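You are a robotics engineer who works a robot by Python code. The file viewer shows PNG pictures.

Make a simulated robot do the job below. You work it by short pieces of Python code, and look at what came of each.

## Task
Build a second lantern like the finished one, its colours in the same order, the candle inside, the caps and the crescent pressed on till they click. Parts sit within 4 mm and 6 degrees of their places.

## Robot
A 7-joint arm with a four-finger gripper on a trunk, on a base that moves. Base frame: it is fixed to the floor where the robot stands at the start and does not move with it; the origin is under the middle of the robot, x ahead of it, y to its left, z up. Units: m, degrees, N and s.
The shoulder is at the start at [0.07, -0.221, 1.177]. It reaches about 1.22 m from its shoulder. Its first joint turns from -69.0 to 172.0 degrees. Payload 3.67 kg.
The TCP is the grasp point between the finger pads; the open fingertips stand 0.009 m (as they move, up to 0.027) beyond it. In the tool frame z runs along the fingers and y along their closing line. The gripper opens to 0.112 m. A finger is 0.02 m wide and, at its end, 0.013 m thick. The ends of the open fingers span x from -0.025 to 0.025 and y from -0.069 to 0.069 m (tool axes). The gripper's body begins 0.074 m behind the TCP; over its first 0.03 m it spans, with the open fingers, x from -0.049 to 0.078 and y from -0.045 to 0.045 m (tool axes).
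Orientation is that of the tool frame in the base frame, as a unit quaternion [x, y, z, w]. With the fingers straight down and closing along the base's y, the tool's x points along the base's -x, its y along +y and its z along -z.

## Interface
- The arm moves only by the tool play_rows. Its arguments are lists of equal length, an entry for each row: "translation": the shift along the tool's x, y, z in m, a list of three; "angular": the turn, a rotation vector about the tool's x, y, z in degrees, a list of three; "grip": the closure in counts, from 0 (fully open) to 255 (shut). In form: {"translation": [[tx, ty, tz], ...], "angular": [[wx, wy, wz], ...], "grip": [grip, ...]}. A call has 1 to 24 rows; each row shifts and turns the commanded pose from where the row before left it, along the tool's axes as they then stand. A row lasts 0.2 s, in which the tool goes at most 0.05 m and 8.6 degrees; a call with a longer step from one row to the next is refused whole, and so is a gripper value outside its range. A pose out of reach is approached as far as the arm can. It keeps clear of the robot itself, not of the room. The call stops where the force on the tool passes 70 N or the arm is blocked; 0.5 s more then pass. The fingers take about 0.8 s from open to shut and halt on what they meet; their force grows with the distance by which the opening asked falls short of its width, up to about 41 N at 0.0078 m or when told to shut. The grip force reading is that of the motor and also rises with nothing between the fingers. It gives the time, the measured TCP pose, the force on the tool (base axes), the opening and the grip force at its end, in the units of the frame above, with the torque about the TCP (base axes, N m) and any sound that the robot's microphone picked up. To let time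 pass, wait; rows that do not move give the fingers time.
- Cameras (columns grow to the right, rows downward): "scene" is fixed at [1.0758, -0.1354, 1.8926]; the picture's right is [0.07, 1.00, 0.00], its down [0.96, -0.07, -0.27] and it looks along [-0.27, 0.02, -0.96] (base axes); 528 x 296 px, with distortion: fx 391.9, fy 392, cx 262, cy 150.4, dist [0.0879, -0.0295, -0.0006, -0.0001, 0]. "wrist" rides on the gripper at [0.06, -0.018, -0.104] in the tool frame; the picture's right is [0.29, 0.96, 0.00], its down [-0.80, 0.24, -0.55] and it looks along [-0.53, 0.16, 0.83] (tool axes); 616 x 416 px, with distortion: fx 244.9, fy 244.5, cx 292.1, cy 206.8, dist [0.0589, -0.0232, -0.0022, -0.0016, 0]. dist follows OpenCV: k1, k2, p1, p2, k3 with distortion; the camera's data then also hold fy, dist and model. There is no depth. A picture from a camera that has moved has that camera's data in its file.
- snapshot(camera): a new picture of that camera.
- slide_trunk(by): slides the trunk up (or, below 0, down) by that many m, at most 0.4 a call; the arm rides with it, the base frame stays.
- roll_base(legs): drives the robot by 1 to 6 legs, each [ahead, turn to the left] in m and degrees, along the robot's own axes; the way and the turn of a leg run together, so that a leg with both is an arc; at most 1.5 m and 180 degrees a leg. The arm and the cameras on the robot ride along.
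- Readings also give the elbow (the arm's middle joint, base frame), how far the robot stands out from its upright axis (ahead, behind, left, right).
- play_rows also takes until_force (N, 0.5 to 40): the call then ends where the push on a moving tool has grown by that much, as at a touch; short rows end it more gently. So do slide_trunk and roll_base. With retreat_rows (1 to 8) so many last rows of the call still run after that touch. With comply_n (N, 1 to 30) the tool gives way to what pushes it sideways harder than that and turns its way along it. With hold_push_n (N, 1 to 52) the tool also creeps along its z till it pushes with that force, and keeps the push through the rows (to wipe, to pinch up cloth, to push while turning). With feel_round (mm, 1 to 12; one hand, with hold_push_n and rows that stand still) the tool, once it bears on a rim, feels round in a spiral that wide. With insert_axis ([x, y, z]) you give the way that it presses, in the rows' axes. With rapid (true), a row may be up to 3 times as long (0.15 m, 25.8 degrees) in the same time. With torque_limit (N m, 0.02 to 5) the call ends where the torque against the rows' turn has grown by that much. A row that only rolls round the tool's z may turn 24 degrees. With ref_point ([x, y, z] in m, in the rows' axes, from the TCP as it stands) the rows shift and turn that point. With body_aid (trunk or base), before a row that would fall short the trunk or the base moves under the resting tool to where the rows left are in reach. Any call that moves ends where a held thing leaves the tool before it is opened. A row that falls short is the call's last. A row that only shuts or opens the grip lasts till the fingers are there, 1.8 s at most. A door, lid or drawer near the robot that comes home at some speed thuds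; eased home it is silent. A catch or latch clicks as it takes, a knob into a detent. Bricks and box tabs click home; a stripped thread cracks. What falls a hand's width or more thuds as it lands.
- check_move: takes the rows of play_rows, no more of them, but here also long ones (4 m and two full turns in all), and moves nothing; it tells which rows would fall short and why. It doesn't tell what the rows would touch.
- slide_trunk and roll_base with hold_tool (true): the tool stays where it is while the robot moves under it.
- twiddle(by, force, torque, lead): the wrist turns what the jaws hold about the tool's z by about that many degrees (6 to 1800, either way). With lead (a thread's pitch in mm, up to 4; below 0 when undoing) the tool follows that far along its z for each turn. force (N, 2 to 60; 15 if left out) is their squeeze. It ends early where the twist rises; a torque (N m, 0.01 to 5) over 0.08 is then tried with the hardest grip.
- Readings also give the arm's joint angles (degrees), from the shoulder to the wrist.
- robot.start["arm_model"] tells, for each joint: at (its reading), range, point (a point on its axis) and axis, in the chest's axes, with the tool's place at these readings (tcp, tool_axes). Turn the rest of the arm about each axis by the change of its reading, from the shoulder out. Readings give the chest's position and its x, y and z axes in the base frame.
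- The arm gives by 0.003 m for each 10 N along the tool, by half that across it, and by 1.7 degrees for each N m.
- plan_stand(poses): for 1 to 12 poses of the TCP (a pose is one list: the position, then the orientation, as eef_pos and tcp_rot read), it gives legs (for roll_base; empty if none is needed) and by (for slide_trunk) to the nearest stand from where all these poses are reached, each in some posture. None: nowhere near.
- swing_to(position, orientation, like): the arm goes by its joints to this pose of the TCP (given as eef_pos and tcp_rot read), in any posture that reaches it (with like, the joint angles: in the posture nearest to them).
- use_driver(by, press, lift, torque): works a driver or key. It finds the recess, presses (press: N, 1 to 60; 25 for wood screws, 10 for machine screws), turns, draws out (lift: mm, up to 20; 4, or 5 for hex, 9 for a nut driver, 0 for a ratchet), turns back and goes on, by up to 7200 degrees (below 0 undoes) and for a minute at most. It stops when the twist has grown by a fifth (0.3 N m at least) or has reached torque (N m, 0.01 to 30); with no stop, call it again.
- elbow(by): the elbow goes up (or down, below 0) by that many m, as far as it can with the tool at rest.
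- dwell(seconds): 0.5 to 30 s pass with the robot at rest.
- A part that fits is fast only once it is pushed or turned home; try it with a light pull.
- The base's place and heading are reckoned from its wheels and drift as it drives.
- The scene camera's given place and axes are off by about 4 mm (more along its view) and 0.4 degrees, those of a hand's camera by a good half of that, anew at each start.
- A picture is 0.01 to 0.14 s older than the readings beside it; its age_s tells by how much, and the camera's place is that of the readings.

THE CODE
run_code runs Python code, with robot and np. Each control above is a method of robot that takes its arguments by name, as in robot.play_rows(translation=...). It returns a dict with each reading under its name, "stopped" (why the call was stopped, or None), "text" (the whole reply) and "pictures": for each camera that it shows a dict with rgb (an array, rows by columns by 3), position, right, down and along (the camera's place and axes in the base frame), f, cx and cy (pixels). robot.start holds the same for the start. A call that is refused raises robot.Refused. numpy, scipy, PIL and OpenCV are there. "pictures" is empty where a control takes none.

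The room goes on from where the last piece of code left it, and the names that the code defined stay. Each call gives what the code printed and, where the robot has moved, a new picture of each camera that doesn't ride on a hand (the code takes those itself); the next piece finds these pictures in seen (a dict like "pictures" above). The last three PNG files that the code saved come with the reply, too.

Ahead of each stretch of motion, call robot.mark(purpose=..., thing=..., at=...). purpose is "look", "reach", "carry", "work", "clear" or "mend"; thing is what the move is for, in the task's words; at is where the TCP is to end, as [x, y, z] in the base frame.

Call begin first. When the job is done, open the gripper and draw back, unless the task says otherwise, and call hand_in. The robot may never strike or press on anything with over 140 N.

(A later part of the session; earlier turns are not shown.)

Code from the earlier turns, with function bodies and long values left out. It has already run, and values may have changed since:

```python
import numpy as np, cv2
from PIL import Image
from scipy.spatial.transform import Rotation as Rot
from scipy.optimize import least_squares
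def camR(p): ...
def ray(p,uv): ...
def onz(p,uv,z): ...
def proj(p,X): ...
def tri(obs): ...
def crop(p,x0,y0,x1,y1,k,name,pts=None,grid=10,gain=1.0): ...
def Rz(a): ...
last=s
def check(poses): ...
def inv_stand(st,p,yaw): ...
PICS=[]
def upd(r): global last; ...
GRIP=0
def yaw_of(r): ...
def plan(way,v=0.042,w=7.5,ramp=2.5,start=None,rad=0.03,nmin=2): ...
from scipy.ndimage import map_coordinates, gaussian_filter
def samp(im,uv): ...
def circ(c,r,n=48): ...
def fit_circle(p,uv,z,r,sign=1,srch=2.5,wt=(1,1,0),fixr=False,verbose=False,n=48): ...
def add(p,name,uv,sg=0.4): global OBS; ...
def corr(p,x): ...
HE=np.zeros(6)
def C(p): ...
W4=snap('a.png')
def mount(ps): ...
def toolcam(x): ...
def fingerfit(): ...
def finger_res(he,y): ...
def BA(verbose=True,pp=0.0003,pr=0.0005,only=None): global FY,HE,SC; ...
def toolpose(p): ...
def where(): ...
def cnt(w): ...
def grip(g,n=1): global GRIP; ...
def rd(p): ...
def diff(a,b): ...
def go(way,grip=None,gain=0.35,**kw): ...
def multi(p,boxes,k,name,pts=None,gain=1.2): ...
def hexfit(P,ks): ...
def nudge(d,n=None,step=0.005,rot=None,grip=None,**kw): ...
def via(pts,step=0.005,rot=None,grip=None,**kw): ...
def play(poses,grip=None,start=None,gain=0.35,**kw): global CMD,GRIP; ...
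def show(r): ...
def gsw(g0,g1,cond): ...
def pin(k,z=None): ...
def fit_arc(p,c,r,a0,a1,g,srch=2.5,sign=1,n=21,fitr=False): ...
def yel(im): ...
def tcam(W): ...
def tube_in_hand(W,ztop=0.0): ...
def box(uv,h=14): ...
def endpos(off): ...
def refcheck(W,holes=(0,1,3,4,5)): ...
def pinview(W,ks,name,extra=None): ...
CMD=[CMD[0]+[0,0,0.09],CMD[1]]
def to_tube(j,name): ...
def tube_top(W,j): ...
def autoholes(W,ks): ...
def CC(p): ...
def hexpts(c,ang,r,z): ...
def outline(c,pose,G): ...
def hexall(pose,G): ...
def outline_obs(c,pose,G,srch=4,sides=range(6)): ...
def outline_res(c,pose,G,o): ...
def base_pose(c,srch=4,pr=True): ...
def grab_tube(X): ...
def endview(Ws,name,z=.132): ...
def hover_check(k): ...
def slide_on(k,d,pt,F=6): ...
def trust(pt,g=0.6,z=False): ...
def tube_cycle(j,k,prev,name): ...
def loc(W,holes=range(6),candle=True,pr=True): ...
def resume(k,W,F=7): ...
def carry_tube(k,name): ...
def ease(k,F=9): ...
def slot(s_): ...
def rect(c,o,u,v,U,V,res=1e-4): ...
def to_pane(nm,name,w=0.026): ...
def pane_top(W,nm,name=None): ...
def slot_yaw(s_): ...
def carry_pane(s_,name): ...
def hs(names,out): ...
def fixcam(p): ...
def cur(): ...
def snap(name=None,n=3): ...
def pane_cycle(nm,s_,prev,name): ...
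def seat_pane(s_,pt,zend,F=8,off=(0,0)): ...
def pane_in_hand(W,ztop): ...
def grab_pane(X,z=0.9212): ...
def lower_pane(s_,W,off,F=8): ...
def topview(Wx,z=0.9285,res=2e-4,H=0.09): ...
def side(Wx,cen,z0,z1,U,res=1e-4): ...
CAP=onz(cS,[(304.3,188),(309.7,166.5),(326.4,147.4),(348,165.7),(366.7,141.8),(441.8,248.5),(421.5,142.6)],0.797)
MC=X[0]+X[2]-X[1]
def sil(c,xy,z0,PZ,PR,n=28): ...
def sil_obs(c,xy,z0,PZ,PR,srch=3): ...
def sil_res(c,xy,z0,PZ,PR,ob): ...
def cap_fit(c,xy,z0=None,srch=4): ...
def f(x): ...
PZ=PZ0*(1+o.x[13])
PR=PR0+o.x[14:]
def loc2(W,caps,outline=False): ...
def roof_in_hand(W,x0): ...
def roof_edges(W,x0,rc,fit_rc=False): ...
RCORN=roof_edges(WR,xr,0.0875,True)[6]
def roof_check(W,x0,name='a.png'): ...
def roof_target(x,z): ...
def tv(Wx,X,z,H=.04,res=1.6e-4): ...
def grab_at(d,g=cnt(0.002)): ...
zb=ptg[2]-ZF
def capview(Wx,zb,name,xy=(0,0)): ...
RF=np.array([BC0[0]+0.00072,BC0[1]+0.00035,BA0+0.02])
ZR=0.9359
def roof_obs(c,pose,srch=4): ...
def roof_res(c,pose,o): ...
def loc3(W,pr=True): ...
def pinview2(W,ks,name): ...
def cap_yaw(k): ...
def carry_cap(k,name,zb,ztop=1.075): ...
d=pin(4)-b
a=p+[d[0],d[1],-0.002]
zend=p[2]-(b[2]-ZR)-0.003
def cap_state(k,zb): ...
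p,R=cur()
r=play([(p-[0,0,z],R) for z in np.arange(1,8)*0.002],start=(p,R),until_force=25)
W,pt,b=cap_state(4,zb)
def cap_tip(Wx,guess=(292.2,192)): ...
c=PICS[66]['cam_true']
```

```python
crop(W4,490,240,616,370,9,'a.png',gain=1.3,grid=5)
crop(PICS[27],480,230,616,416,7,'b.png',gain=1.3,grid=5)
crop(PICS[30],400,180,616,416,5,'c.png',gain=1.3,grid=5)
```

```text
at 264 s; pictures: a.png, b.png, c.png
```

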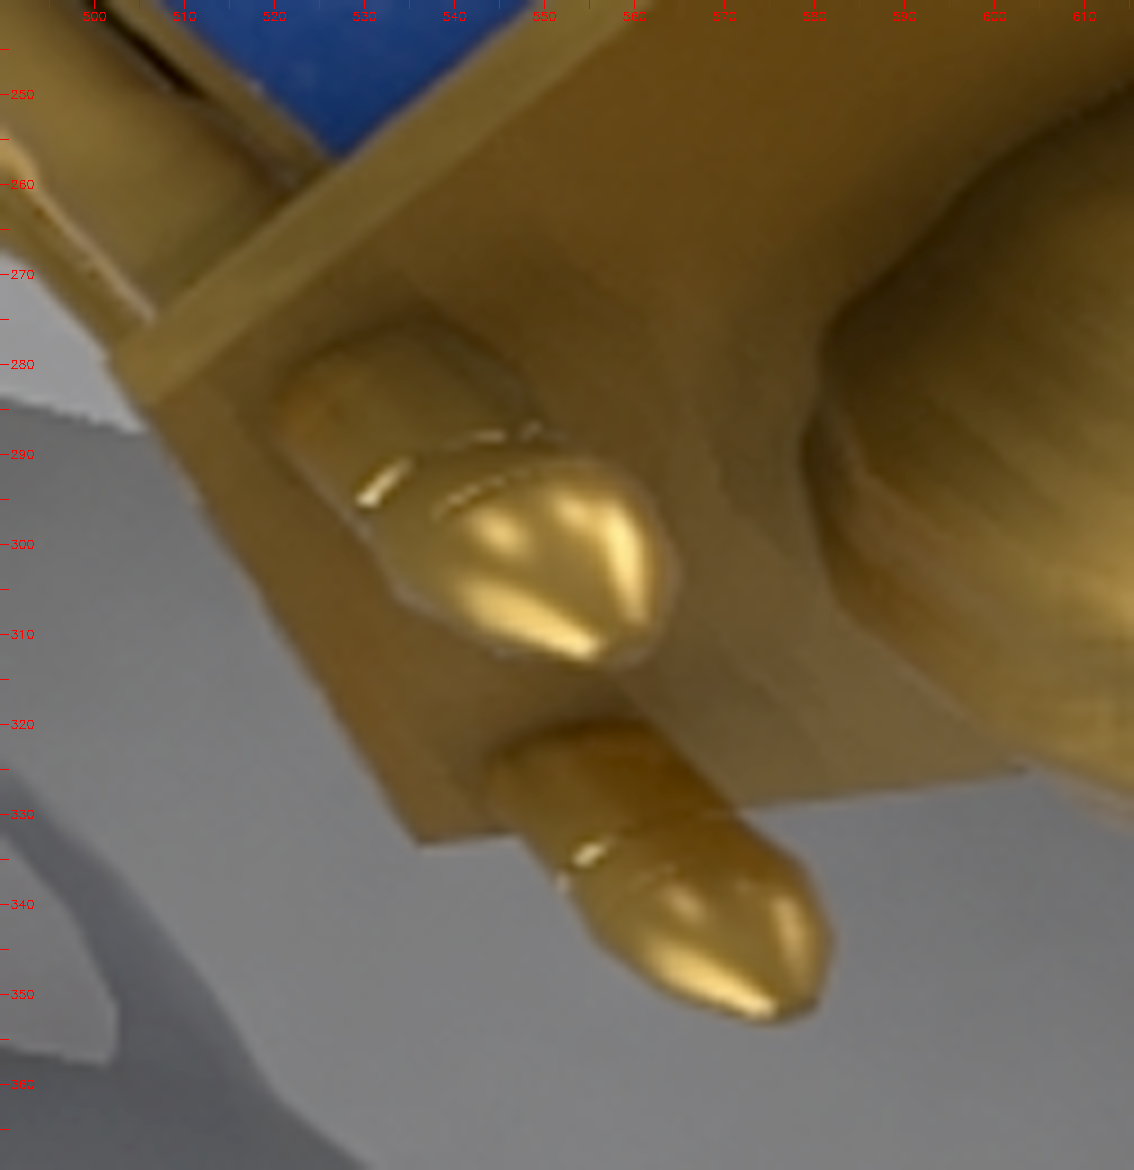

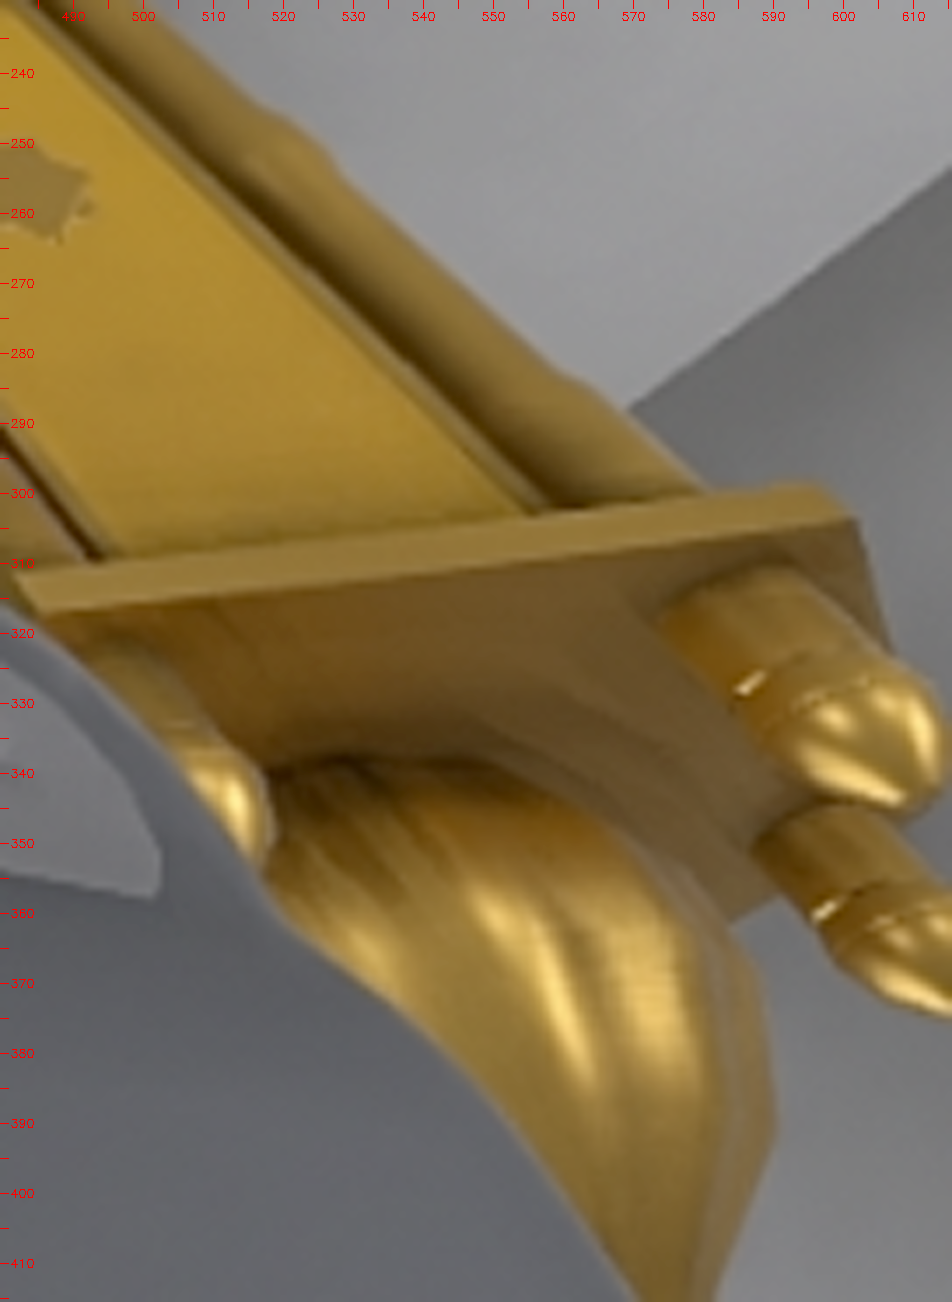

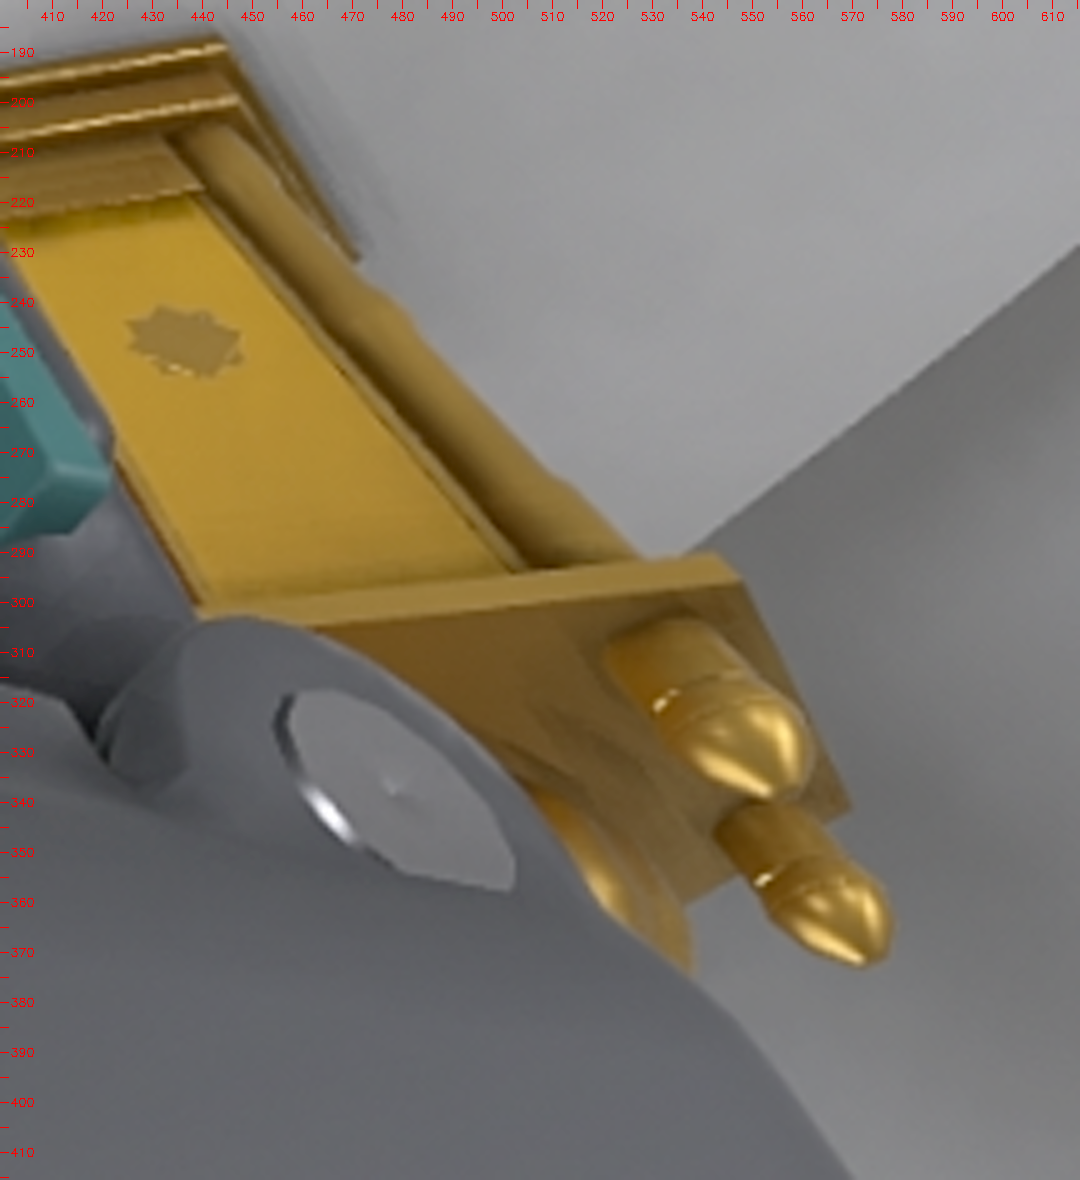

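```python
MO=[(W4,0,5,(505.7,284.5)),(W4,0,0,(535.8,333.3)),(W4,1,5,(558.5,311)),(W4,1,0,(577.5,351.7)),(PICS[27],0,4,(486,317)),(PICS[27],0,3,(602,303.7)),(PICS[27],1,3,(611,343)),(PICS[30],0,3,(547.7,295.7)),(PICS[30],0,2,(569.5,341)),(PICS[30],1,3,(556.5,338)),(PICS[30],1,2,(574,371))]
ids=[id(W4),id(PICS[27]),id(PICS[30])]
def f(x):
    r=[x[5:]/.0007]
    for p,tip,k,uv in MO:
        X=hexpts(x[:2],x[2],.068 if tip else RCORN,x[3]+tip*x[4])[k];i=ids.index(id(p));r.append((proj(C(p),X+x[5+3*i:8+3*i])-uv)/.5)
    return np.concatenate(r)
o=least_squares(f,np.r_[MC[:2],-7.25,.936,.024,np.zeros(9)],x_scale=[1e-3,1e-3,.5]+[1e-3]*11);print(o.x[:5],o.cost,np.sqrt(np.diag(np.linalg.inv(o.jac.T@o.jac)))[:5]);MC=o.x[:2]
# free cap height from tips seen from the side
for j,obs in {0:[(66,(291.2,165.7))],1:[(66,(356.3,60.3))],3:[(66,(545.5,112))]}.items():
    for i,uv in obs:
        c=PICS[i]['cam_true'];d=ray(c,uv)[0];t=((CAP[j][:2]-c['position'][:2])@d[:2])/(d[:2]@d[:2]);print(j,c['position']+t*d)
```

```text
[ 1.0342  0.5101 -9.0643  0.9364  0.0233] 4.228160880454288 [0.0008 0.0011 0.1605 0.0007 0.0002]
0 [ 0.8893 -0.0172  0.8091]
1 [0.8299 0.0057 0.8058]
3 [0.8371 0.1151 0.807 ]
at 264 s; pictures: none, as the robot has not moved
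```

```python
robot.mark(purpose='work',thing='the first cap',at=[pin(4)[0],pin(4)[1],0.982])
p,R=cur();dz=0.9915-pt[2]
r=play([(p,R),(p+[0,0,dz*.45],R),(p+[0,0,dz*.9],R),(p+[0,0,dz],R),(p+[0,0,dz],R)],[cnt(0.02)]*4+[255],start=(p,R))
p,R=cur();W=snap();sh=loc3(W);print((p-sh-pin(4))*1e3)
d=(pin(4)-(p-sh))*[.7,.7,0]
r=play([(p+d-[0,0,z],R) for z in np.arange(1,11)*0.0028],start=(p,R),until_force=35)
W=snap();sh=loc3(W);pt=toolpose(W)[0]-sh;print(pt,(pt-pin(4))*1e3)
crop(W,240,110,350,220,9,'a.png',gain=1.4)
```

```text
t 265.5 F [-0.4, 1.0, -0.2] T [-0.02, 0.02, -0.01] w 0.0 gf 33.2 ['heard: snap']
tool [ 0.875  -0.2576  0.9905] rpy [ 0.07 -0.29 -7.21]
  vs commanded [-0.7  1.5 -1. ] [ 0.07 -0.21  0.02] joints [144.4, 20.1, -41.3, 120.8, 27.8, -22.2, -33.0]
pic 71
loc3: sides [ 7 21 22  0  0  0] shift [ 0.39  0.47  0.13  0.06 -0.15  1.99] res 0.35
[-1.2471  0.6912 43.9368]
t 268.0 F [-1.4, 1.0, 7.6] T [0.04, 0.01, 0.04] w 0.0 gf 33.8 ["stopped in row 10: the force on the tool changed by as much as was asked; the commanded pose now lies on the row's line, as far along as the tool got"]
tool [ 0.8768 -0.2582  0.9831] rpy [-0.1  -0.08 -7.11]
  vs commanded [ 0.5  1.2 -0. ] [-0.09  0.05  0.12] joints [143.6, 20.7, -40.9, 120.2, 27.4, -21.9, -32.7]
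pic 72
loc3: sides [ 7 22 21  0  0  0] shift [ 0.51  1.03 -0.22 -0.04 -0.19  0.32] res 0.51
[ 0.8763 -0.2592  0.9833] [ 0.5068 -0.4301 36.9016]
at 268 s; pictures: scene, a.png
```

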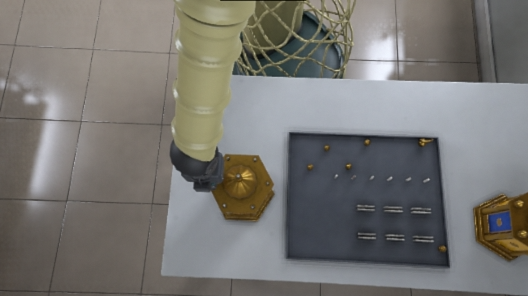

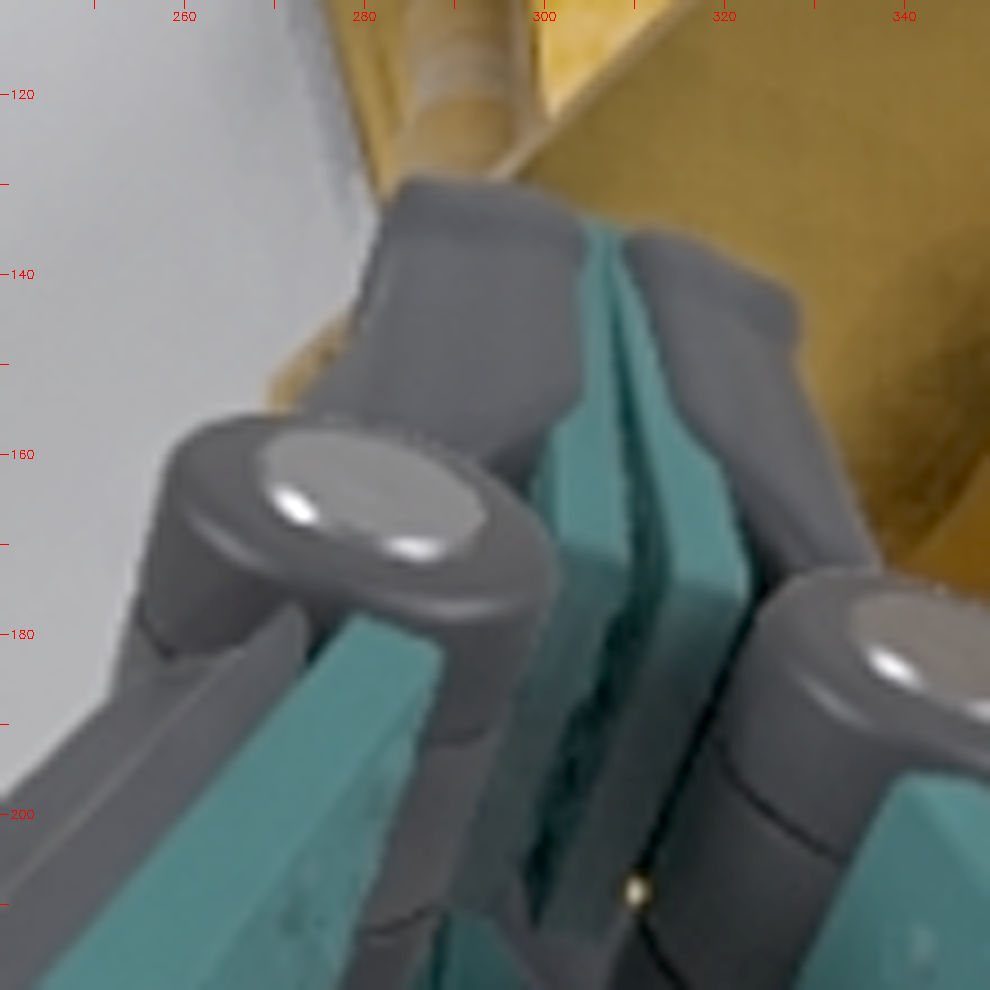

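```python
r=grip(cnt(0.024))
W=snap();sh=loc3(W);pt=toolpose(W)[0]-sh;print(pt);c=W['cam_true'];P=pin(4)
pts=np.vstack([sil(c,P,ZR,PZ,PR,40)[0],proj(c,[[P[0],P[1],ZR+.0233+h] for h in(0,.002)])])
crop(W,265,130,325,195,14,'a.png',pts=pts,grid=5,gain=1.4)
pinview2(W,(3,2,1),'b.png')
```

```text
t 268.9 F [-0.1, -0.7, -0.2] T [0.02, 0.01, 0.0] w 0.0237 gf 0.0 ['mean force: [-0.31, 0.02, 0.75]']
pic 73
loc3: sides [ 7 22 22  0  0  0] shift [ 0.97  0.72 -0.5   0.21 -0.39  2.91] res 0.41
[ 0.8769 -0.2603  0.9827]
rods shown [3, 2, 1] [[393.4, 80.7], [504.7, 120.1], [480.3, 218.1]]
at 269 s; pictures: scene, a.png, b.png
```

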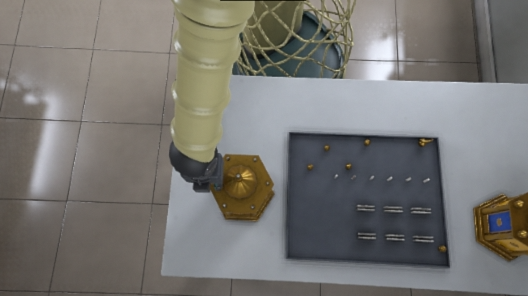

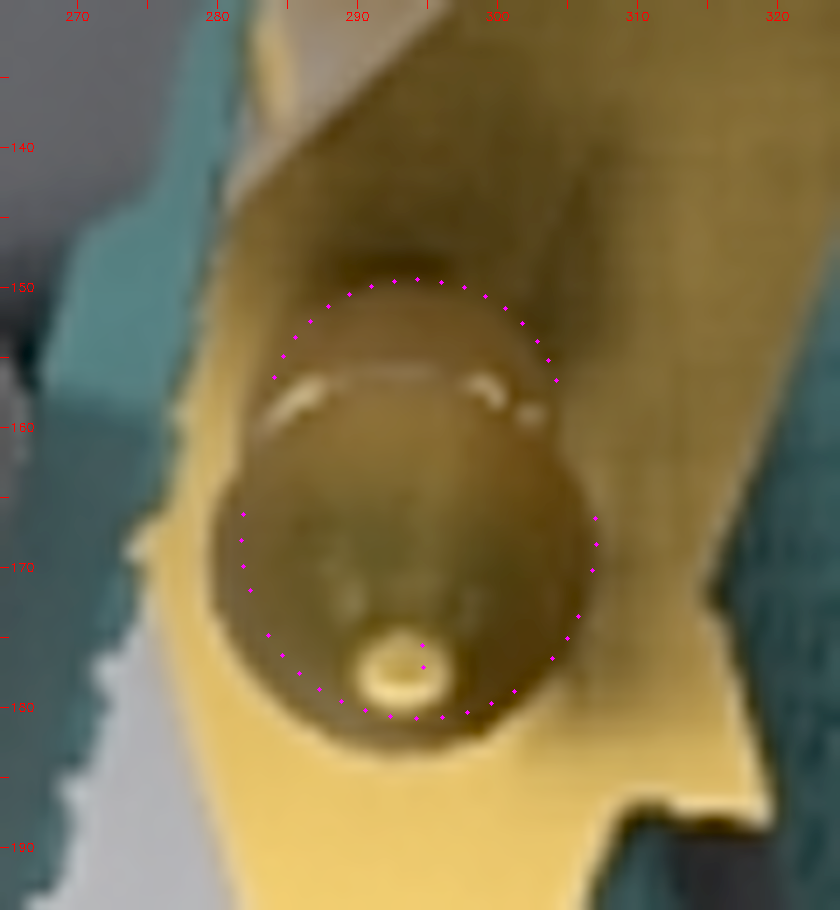

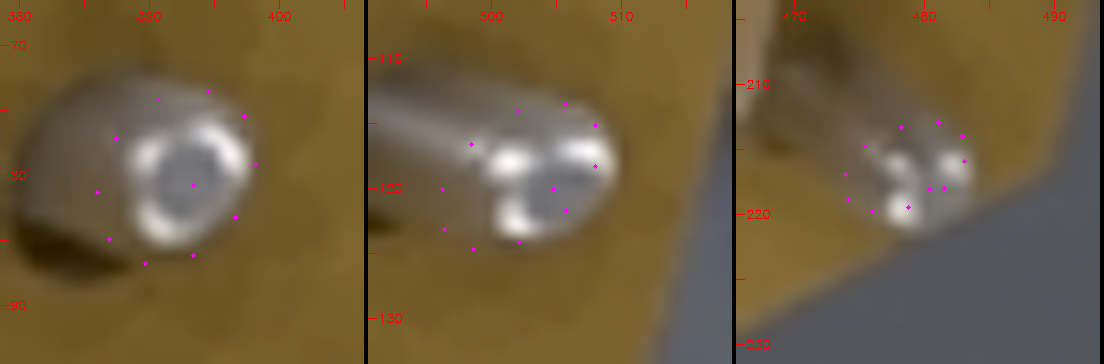

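```python
robot.mark(purpose='work',thing='the first cap',at=[P[0],P[1],0.9695])
r=grab_at([P[0]-pt[0],P[1]-pt[1]-0.0004,0.9695-pt[2]])
Wa=snap();sh=loc3(Wa);pa=toolpose(Wa)[0]-sh;print(pa)
p,R=cur()
r=play([(p+[0,0,z],R) for z in np.arange(1,5)*0.0012],start=(p,R),until_force=3)
Wb=snap();sh=loc3(Wb);pb=toolpose(Wb)[0]-sh;print(pb)
capview(Wa,pa[2]-ZR,'l.png');capview(Wb,pa[2]-ZR,'r.png');hs(['l.png','r.png'],'a.png')
```

```text
t 270.4 F [2.5, -2.8, 0.3] T [0.01, -0.04, -0.03] w 0.0124 gf 37.1 []
tool [ 0.8763 -0.2588  0.9677] rpy [ 0.04  0.08 -7.11]
  vs commanded [ 0.9 -0.7 -2.2] [0.09 0.18 0.1 ] joints [142.7, 22.0, -40.0, 120.2, 27.5, -20.4, -32.8]
pic 74
loc3: sides [ 5 22 21  0  0  0] shift [-0.02  0.76  0.15 -0.02 -0.21  4.2 ] res 0.45
[ 0.8763 -0.2595  0.9675]
t 271.4 F [1.2, 0.7, 0.7] T [0.01, -0.01, 0.02] w 0.0124 gf 37.1 ['heard: pop', "stopped in row 3: the force on the tool changed by as much as was asked; the commanded pose now lies on the row's line, as far along as the tool got"]
tool [ 0.8761 -0.2583  0.9681] rpy [ 0.05  0.09 -7.1 ]
  vs commanded [ 0.6 -0.1 -1.5] [0.08 0.16 0.1 ] joints [142.7, 22.0, -40.0, 120.2, 27.5, -20.4, -32.8]
pic 75
loc3: sides [ 3 22 21  0  0  0] shift [-0.03  0.6   0.19  0.14 -0.49  4.56] res 0.39
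[ 0.8762 -0.2589  0.9679]
at 271 s; pictures: scene, a.png
```

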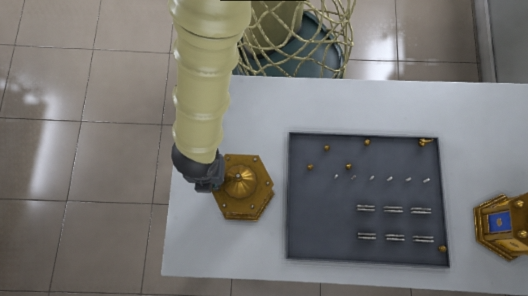

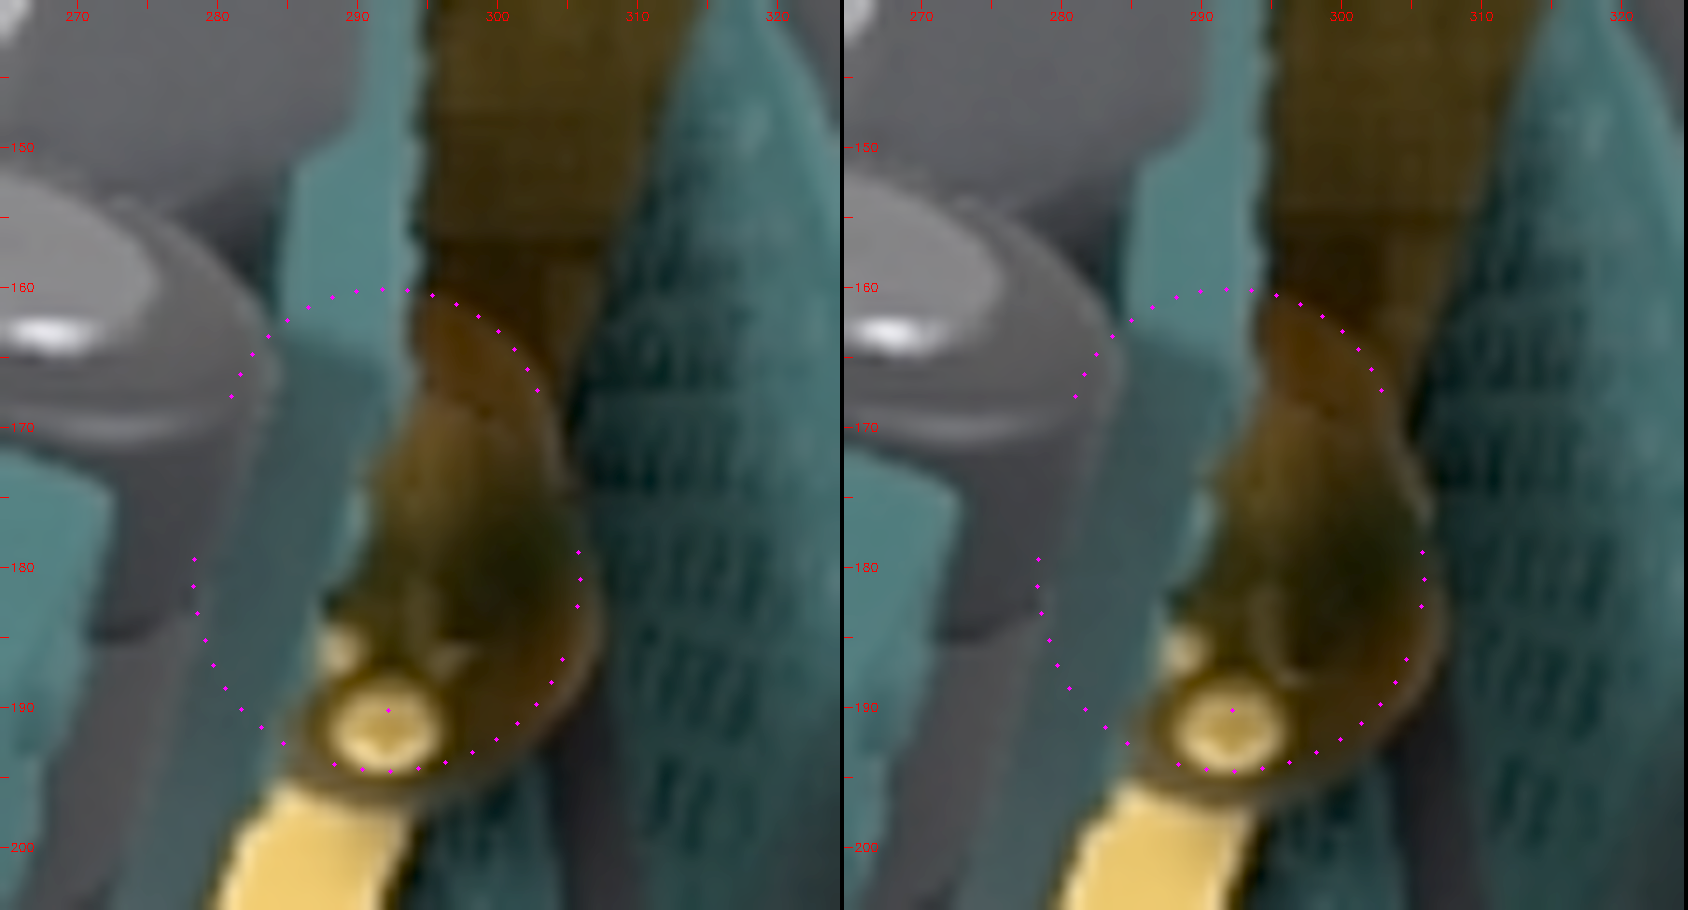

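```python
robot.mark(purpose='mend',thing='the first cap',at=[P[0],P[1],0.982])
p,R=cur()
r=play([(p+[0,0,z],R) for z in np.arange(1,5)*0.0035],start=(p,R),until_force=6)
W=snap();sh=loc3(W);pt=toolpose(W)[0]-sh;print(pt,(pt-P)*1e3,last['eef_pos'])
capview(W,0.0303,'a.png');pinview2(W,(3,2,1),'b.png')
for i in (67,68,69,70,74,75): print(i,toolpose(PICS[i])[0],PICS[i]['tcp'])
```

```text
t 272.6 F [0.1, 0.4, 0.5] T [0.0, -0.01, -0.04] w 0.0124 gf 36.7 []
tool [ 0.8756 -0.2583  0.9821] rpy [ 0.07  0.21 -7.12]
  vs commanded [ 0.1 -0.1 -1.2] [0.11 0.26 0.06] joints [143.7, 20.8, -40.7, 120.4, 27.2, -21.8, -32.4]
pic 76
loc3: sides [ 5 22 21  0  0  0] shift [-0.63  0.38 -0.15  0.18 -0.54  3.29] res 0.35
[ 0.8763 -0.2587  0.9823] [ 0.4582  0.0952 35.8829] [0.8748, -0.2581, 0.9823]
rods shown [3, 2, 1] [[390.1, 81.9], [501.4, 121.5], [477.6, 219.2]]
67 [ 0.8893 -0.0188  0.8148] [ 0.8886 -0.019   0.8149]
68 [ 0.8761 -0.2573  0.983 ] [ 0.8764 -0.2577  0.9836]
69 [ 0.8764 -0.2582  0.9687] [ 0.8758 -0.2589  0.9696]
70 [ 0.876  -0.2588  0.9657] [ 0.8754 -0.259   0.9666]
74 [ 0.8763 -0.2588  0.9677] [ 0.8766 -0.2597  0.9679]
75 [ 0.8761 -0.2583  0.9681] [ 0.8764 -0.2592  0.9683]
at 273 s; pictures: scene, a.png, b.png
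```

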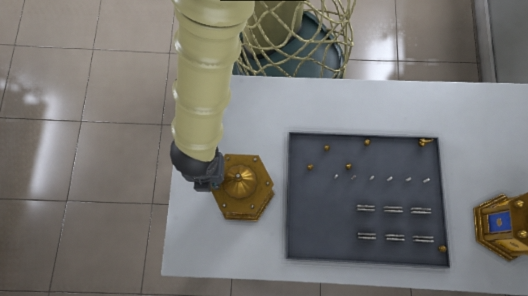

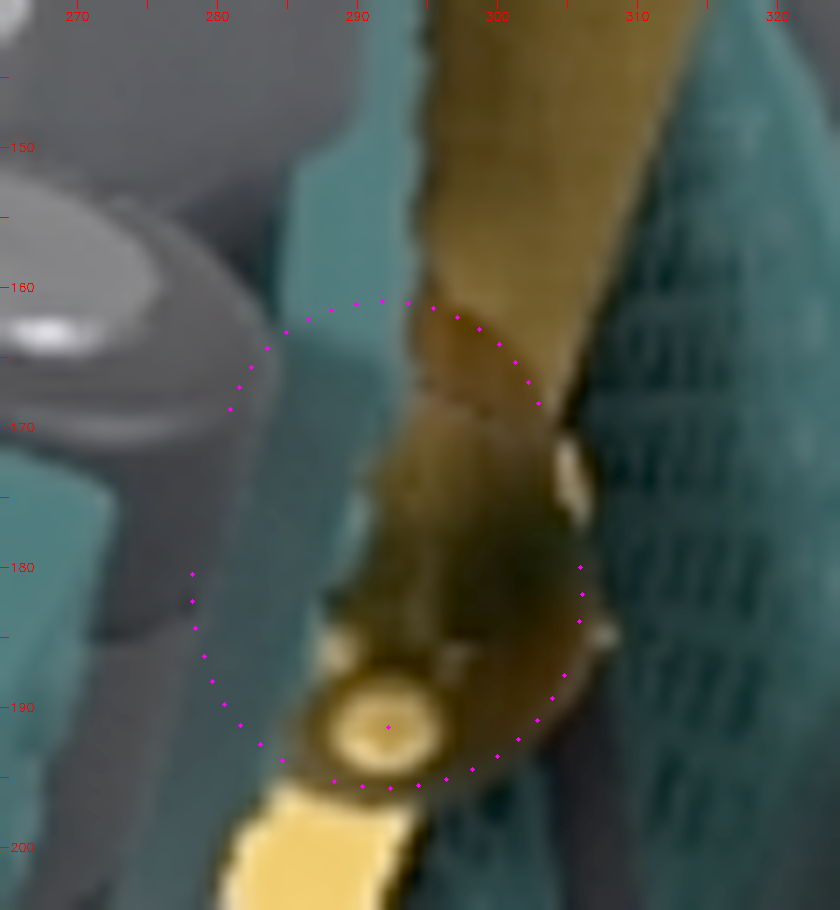

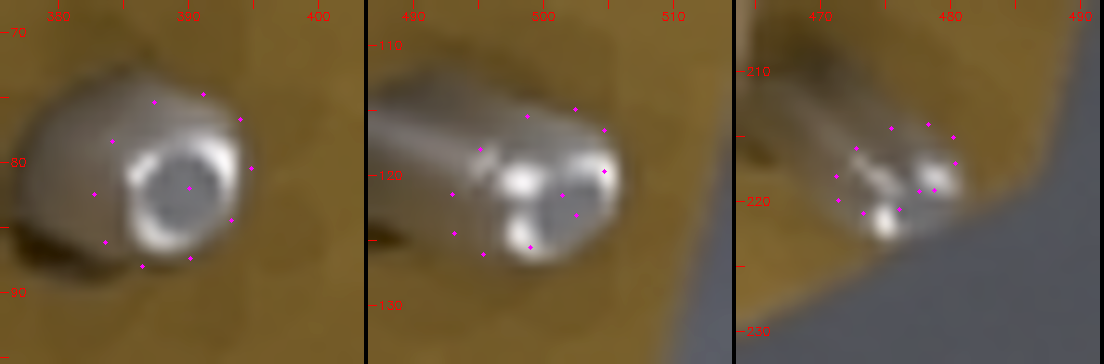

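```python
def push(F,n,**kw):
    global CMD
    r=upd(robot.play_rows(translation=[[0,0,0]]*n,angular=[[0,0,0]]*n,grip=[GRIP]*n,hold_push_n=F,**kw));show(r);m=where();CMD=[np.array([CMD[0][0],CMD[0][1],m[0][2]]),CMD[1]];return r
robot.mark(purpose='work',thing='the first cap',at=[P[0],P[1],0.966])
r=push(15,12)
W=snap();sh=loc3(W);pt=toolpose(W)[0]-sh;print(pt,(pt-P)*1e3,last['eef_pos'])
capview(W,0.0303,'a.png')
```

```text
t 275.1 F [0.9, -5.1, 14.1] T [-0.09, -0.02, 0.0] w 0.0124 gf 37.0 ['mean force: [1.01, -3.24, 8.23]', 'heard: snap']
tool [ 0.8752 -0.2588  0.9665] rpy [-0.17  0.08 -7.13]
pic 77
loc3: sides [ 4 22 21  0  0  0] shift [-1.36 -0.29  1.19  0.18 -0.46  6.36] res 0.3
[ 0.8766 -0.2585  0.9653] [ 0.7756  0.286  18.9105] [0.876, -0.2604, 0.9658]
at 275 s; pictures: scene, a.png
```

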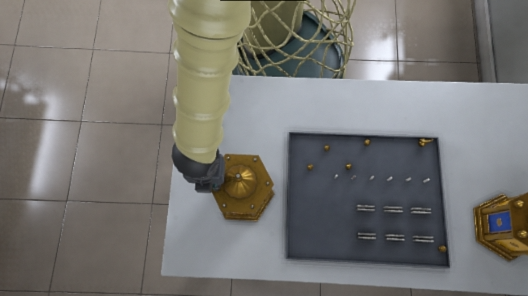

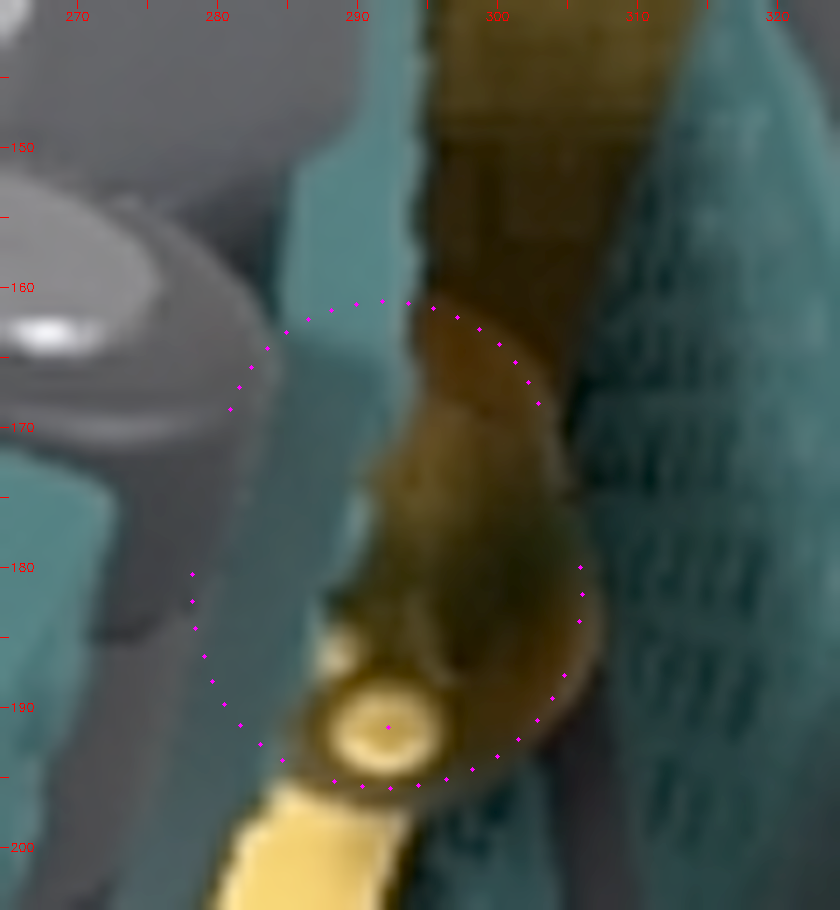

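```python
def rel(ds,grip_=None,**kw):
    """small shifts in base axes, from the commanded pose"""
    p,R=CMD;out=[];q=p.copy()
    for d in ds: q=q+np.array(d,float);out.append((q.copy(),R))
    return play(out,grip_,**kw)
r=rel([(0,-.0004,.002),(0,-.0004,.002),(0,0,.0012),(0,0,0),(0,0,0),(0,0,0)],gain=0)
W=snap();sh=loc3(W);pt=toolpose(W)[0]-sh;print(pt,last['eef_pos'])
```

```text
t 276.4 F [1.8, 1.7, 2.3] T [0.04, -0.02, 0.02] w 0.0124 gf 37.1 ['mean force: [2.07, 0.36, 1.12]']
tool [ 0.8752 -0.2588  0.9666] rpy [-0.08  0.04 -7.11]
  vs commanded [-0.4  0.2 -5.1] [-0.08  0.07  0.06] joints [142.7, 22.3, -39.8, 120.2, 27.1, -19.9, -32.6]
pic 78
loc3: sides [ 3 21 22  0  0  0] shift [-1.06  0.61  0.13  0.16 -0.66  3.23] res 0.49
[ 0.8763 -0.2594  0.9664] [0.8759, -0.2604, 0.9658]
at 276 s; pictures: scene
```

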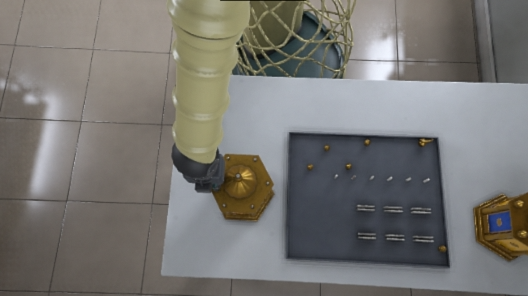

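```python
r=rel([(0.0003,0,.0013),(0,0,.0012),(0,0,0),(0,0,0),(0,0,0)],gain=0)
W=snap();sh=loc3(W);pt=toolpose(W)[0]-sh;print(pt,last['eef_pos'])
```

```text
t 277.5 F [2.9, 1.9, -4.8] T [0.05, -0.03, -0.01] w 0.0124 gf 37.0 ['mean force: [2.11, 1.27, -3.94]']
tool [ 0.8752 -0.2588  0.9665] rpy [-0.07  0.07 -7.13]
  vs commanded [-0.7  0.2 -7.7] [-0.07  0.1   0.05] joints [142.8, 22.3, -39.8, 120.3, 27.1, -19.9, -32.6]
pic 79
loc3: sides [ 2 22 22  0  0  0] shift [-1.33  1.38 -0.31  0.21 -1.14  8.03] res 0.47
[ 0.8765 -0.2602  0.9668] [0.876, -0.2604, 0.9658]
at 278 s; pictures: scene
```

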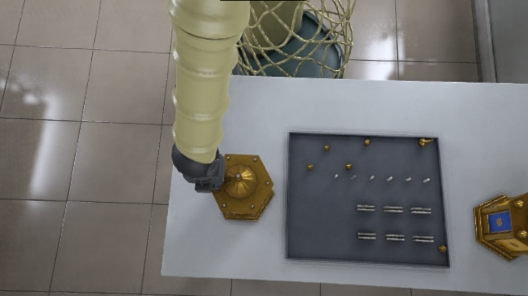

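```python
r=rel([(0.0006,0.0004,.0011),(0,0,0),(0,0,0),(0,0,0)],gain=0);print(last['eef_pos'])
ok='pop' not in r['text']
if ok:
    r=rel([(0,0,-.0026),(0,0,0)],[GRIP,cnt(0.019)],gain=0)
    CMD[0][2]=cur()[0][2]
    W=snap('a.png')
```

```text
t 278.4 F [-2.0, -1.8, -2.3] T [-0.02, 0.02, 0.01] w 0.0124 gf 36.6 ['mean force: [-0.77, -1.19, 0.01]', 'heard: pop']
tool [ 0.8759 -0.2595  0.9682] rpy [-0.16  0.02 -7.22]
  vs commanded [-0.5 -0.9 -7.1] [-0.17  0.06 -0.04] joints [142.7, 21.9, -39.9, 120.1, 27.1, -20.3, -32.3]
[0.8759, -0.2594, 0.9683]
at 278 s; pictures: scene
```

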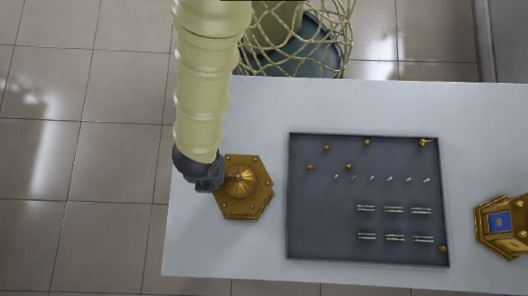

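```python
Wp=snap();loc3(Wp)
def track(ref,Wx,uv,guess,h=7):
    g0=cv2.cvtColor(ref['rgb'],cv2.COLOR_RGB2GRAY).astype(float);g1=cv2.cvtColor(Wx['rgb'],cv2.COLOR_RGB2GRAY).astype(float)
    yy,xx=np.mgrid[-h:h+1,-h:h+1];w=np.exp(-(xx**2+yy**2)/(2*(h*.6)**2))
    T=map_coordinates(g0,[uv[1]+yy,uv[0]+xx],order=3)
    def ncc(p,order=1):
        I=map_coordinates(g1,[p[1]+yy,p[0]+xx],order=order);a=(T-np.average(T,weights=w));b=(I-np.average(I,weights=w));return -(w*a*b).sum()/np.sqrt((w*a*a).sum()*(w*b*b).sum())
    G=[np.array(guess)+[i,j] for i in np.arange(-5,5.1,1) for j in np.arange(-5,5.1,1)];p=G[int(np.argmin([ncc(q) for q in G]))]
    from scipy.optimize import minimize
    o=minimize(lambda q:ncc(q,3),p,method='Nelder-Mead',options=dict(xatol=.02,fatol=1e-5,initial_simplex=[p,p+[.5,0],p+[0,.5]]));return o.x,-o.fun
ref=PICS[74];c=ref['cam_true']
F3=[pin(3),pin(2),pin(1),np.array([RF[0],RF[1],ZR+.0871])]+list(hexpts(RF,RF[2],RCORN,ZR)[[2,3]])
UV0=proj(c,F3);print(UV0)
for i in (69,70,74,75,77,78,79,80):
    Wx=PICS[i];cx=Wx['cam_true'];UV=[];Q=[]
    for X,uv in zip(F3,UV0):
        q,s_=track(ref,Wx,uv,proj(cx,X));UV.append(q);Q.append(s_)
    def cam(x):
        q=dict(cx);q['position']=cx['position']+x[:3];M=Rot.from_rotvec(x[3:]).as_matrix()@camR(cx);q['right'],q['down'],q['along']=M.T;return q
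    o=least_squares(lambda x:np.r_[((proj(cam(x),F3)-UV)/.2).ravel(),x[3:5]/.0015],np.zeros(6),x_scale=1e-3,loss='soft_l1')
    cc=cam(o.x);tcv=toolcam(HE);Rt=Rot.from_matrix(camR(cc)@camR(tcv).T);tp=cc['position']-Rt.apply(tcv['position'])
    q,s_=track(ref,Wx,(292.0,191.6),(292.0,192),4);tipz=np.interp(q[1],[proj(tcv,[0,0,z])[1] for z in(.012,.008,.004,0)],[.012,.008,.004,0])
    print(i,'tool-rod',np.round((tp-pin(4))*1e3,2),'tip px',np.round(q,1),'tip over roof',round((tp[2]-tipz-ZR)*1e3,2),'ncc',np.round(min(Q),2),'cost',round(o.cost,1))
```

```text
pic 80
loc3: sides [ 3 22 22  0  0  0] shift [-0.68 -0.17 -0.41  0.44 -0.68  5.07] res 0.34
[[402.9326  86.6959]
 [524.4541 129.9008]
 [493.5485 233.1908]
 [481.682  332.7918]
 [542.2595 104.2575]
 [395.162   47.414 ]]
69 tool-rod [-0.14 -0.41 21.04] tip px [292.3 191.2] tip over roof 24.43 ncc 0.91 cost 7.7
70 tool-rod [-0.07 -0.96 21.41] tip px [292.  193.7] tip over roof 27.4 ncc 0.88 cost 12.8
74 tool-rod [ 0.45 -0.51 21.12] tip px [292.  191.6] tip over roof 24.95 ncc 1.0 cost 0.0
75 tool-rod [ 0.36 -0.   20.73] tip px [292.  191.6] tip over roof 24.59 ncc 0.95 cost 7.6
77 tool-rod [ 0.63 -0.6  21.31] tip px [292.  191.7] tip over roof 25.24 ncc 0.95 cost 13.1
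78 tool-rod [ 0.6  -0.66 21.31] tip px [291.9 191.7] tip over roof 25.22 ncc 0.95 cost 12.8
79 tool-rod [ 0.6  -0.67 21.35] tip px [291.9 191.7] tip over roof 25.28 ncc 0.96 cost 11.6
80 tool-rod [ 0.83  0.2  20.59] tip px [291.9 191.7] tip over roof 24.5 ncc 0.93 cost 11.0
at 278 s; pictures: none, as the robot has not moved
```

```python
for i in (68,69,70,73,74,75,76,77,79,80):
    Wx=PICS[i];cx=Wx['cam_true']
    print(i,np.round(toolpose(Wx)[0][2],4),np.round(Wx['tcp'][2],4),[np.round(track(ref,Wx,uv,proj(cx,X))[0],1).tolist() for X,uv in zip(F3,UV0)])
ims=[]
for i in (69,70,77,80):
    crop(PICS[i],370,20,616,360,2,'t.bmp',grid=10,pts=UV0);ims.append(np.array(Image.open('t.bmp')))
Image.fromarray(np.hstack(ims)).save('a.png')
```

```text
68 0.983 0.9836 [[388.9, 79.9], [501.4, 119.0], [478.0, 217.1], [451.8, 292.6], [517.6, 95.1], [382.0, 45.1]]
69 0.9687 0.9696 [[401.4, 86.5], [523.8, 128.7], [493.7, 232.1], [481.7, 332.8], [542.1, 103.3], [393.6, 47.9]]
70 0.9657 0.9666 [[403.2, 87.0], [526.7, 130.0], [495.3, 233.9], [481.7, 332.8], [544.8, 103.5], [395.5, 47.7]]
73 0.9822 0.9826 [[393.3, 80.4], [505.2, 119.8], [481.0, 218.1], [457.8, 294.4], [514.1, 93.3], [386.1, 45.6]]
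74 0.9677 0.9679 [[402.9, 86.7], [524.5, 129.9], [493.5, 233.2], [481.7, 332.8], [542.3, 104.3], [395.2, 47.4]]
75 0.9681 0.9683 [[401.3, 86.7], [522.6, 129.9], [492.1, 232.8], [481.6, 332.8], [540.7, 104.4], [393.6, 47.5]]
76 0.9821 0.9823 [[389.9, 82.2], [501.9, 122.2], [477.6, 220.0], [452.6, 297.0], [511.1, 95.2], [382.8, 46.6]]
77 0.9665 0.9658 [[403.7, 86.8], [526.7, 130.8], [494.8, 234.6], [481.7, 332.8], [544.6, 104.4], [396.1, 47.0]]
79 0.9665 0.9658 [[403.7, 86.8], [526.5, 130.7], [494.5, 234.4], [481.7, 332.8], [544.1, 104.3], [396.1, 47.1]]
80 0.9682 0.9683 [[401.8, 85.4], [523.6, 128.7], [492.7, 232.2], [481.7, 332.8], [542.3, 103.6], [394.1, 46.0]]
at 278 s; pictures: a.png
```

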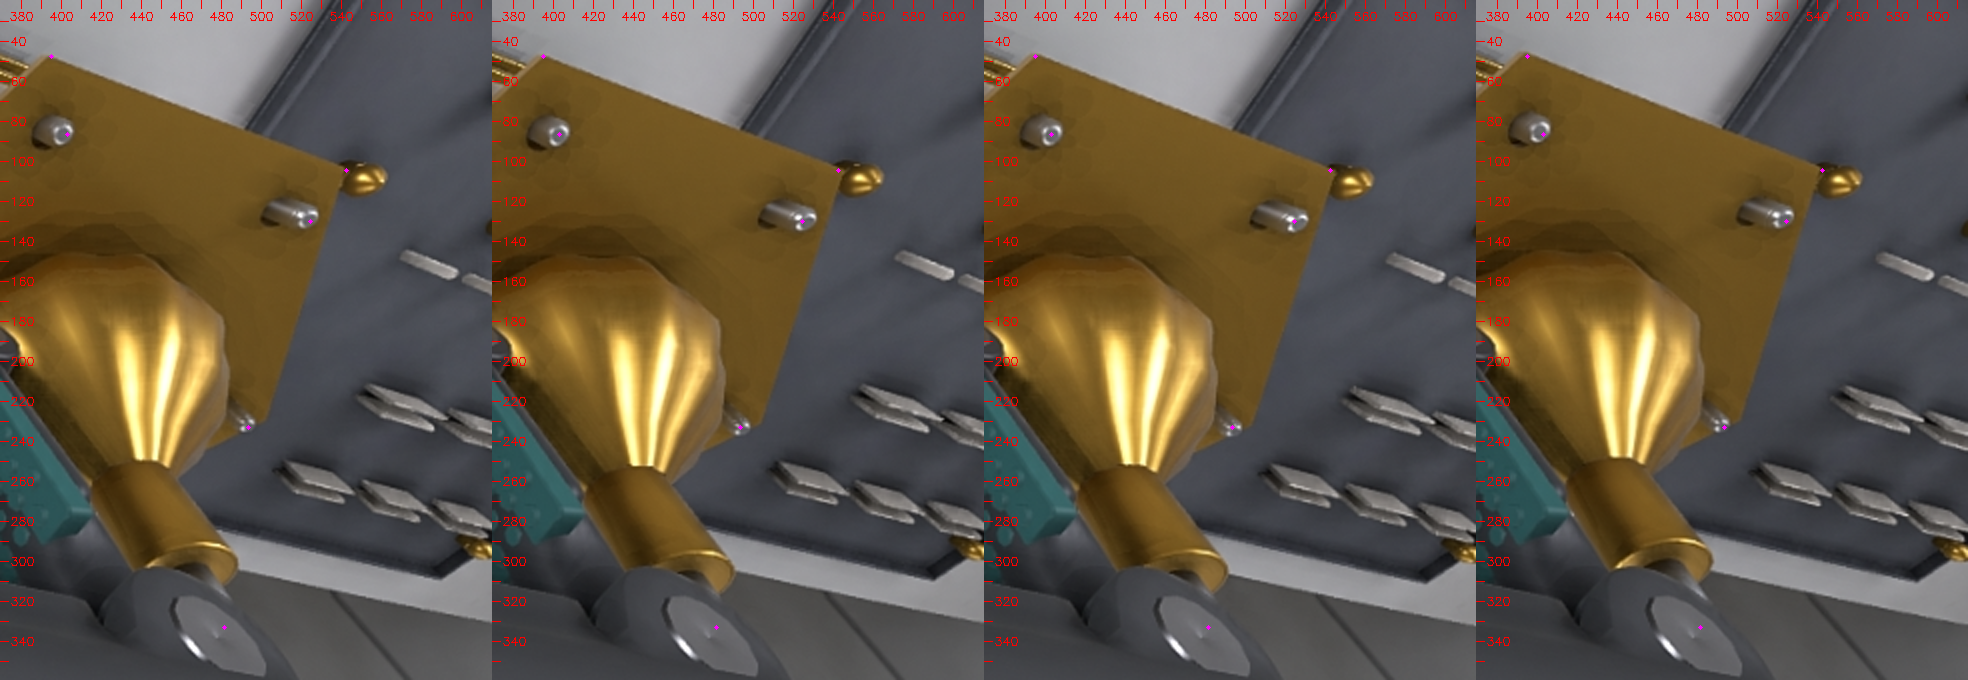

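```python
c=ref['cam_true'];uvs=np.array([444,253.]);F3[3]=onz(c,uvs,ZR+.0548);print(np.linalg.norm(F3[3][:2]-RF[:2]));UV0=proj(c,F3)
def relfit(Wx):
    cx=Wx['cam_true'];UV=[];Q=[]
    for X,uv in zip(F3,UV0):
        q,s_=track(ref,Wx,uv,proj(cx,X));UV.append(q);Q.append(s_)
    def cam(x):
        q=dict(cx);q['position']=cx['position']+x[:3];M=Rot.from_rotvec(x[3:]).as_matrix()@camR(cx);q['right'],q['down'],q['along']=M.T;return q
    o=least_squares(lambda x:np.r_[((proj(cam(x),F3)-UV)/.2).ravel(),x[3:5]/.0012],np.zeros(6),x_scale=1e-3,loss='soft_l1')
    cc=cam(o.x);tcv=toolcam(HE);Rt=Rot.from_matrix(camR(cc)@camR(tcv).T);tp=cc['position']-Rt.apply(tcv['position'])
    q,s_=track(ref,Wx,(292.0,191.6),(292.0,192),4);tipz=np.interp(q[1],[proj(tcv,[0,0,z])[1] for z in(.012,.008,.004,0)],[.012,.008,.004,0])
    print('tool-rod',np.round((tp-pin(4))*1e3,2),'tip px',np.round(q,1),'tip over roof',round((tp[2]-tipz-ZR)*1e3,2),'ncc',np.round(min(Q),2),'cost',round(o.cost,1))
for i in (69,70,74,75,77,78,79,80): print(i,end=' ');relfit(PICS[i])
```

```text
0.006753734694007171
69 tool-rod [-0.16 -0.29 21.58] tip px [292.3 191.2] tip over roof 24.97 ncc 0.91 cost 4.1
70 tool-rod [-0.05 -0.3  20.04] tip px [292.  193.7] tip over roof 26.02 ncc 0.88 cost 5.0
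74 tool-rod [ 0.45 -0.51 21.12] tip px [292.  191.6] tip over roof 24.95 ncc 1.0 cost 0.0
75 tool-rod [ 0.32  0.05 21.65] tip px [292.  191.6] tip over roof 25.51 ncc 0.95 cost 1.4
77 tool-rod [ 0.59 -0.17 19.97] tip px [292.  191.7] tip over roof 23.9 ncc 0.95 cost 2.2
78 tool-rod [ 0.58 -0.2  19.96] tip px [291.9 191.7] tip over roof 23.87 ncc 0.95 cost 2.7
79 tool-rod [ 0.58 -0.22 19.98] tip px [291.9 191.7] tip over roof 23.91 ncc 0.96 cost 2.6
80 tool-rod [ 0.84  0.11 21.89] tip px [291.9 191.7] tip over roof 25.8 ncc 0.93 cost 4.7
at 278 s; pictures: none, as the robot has not moved
```

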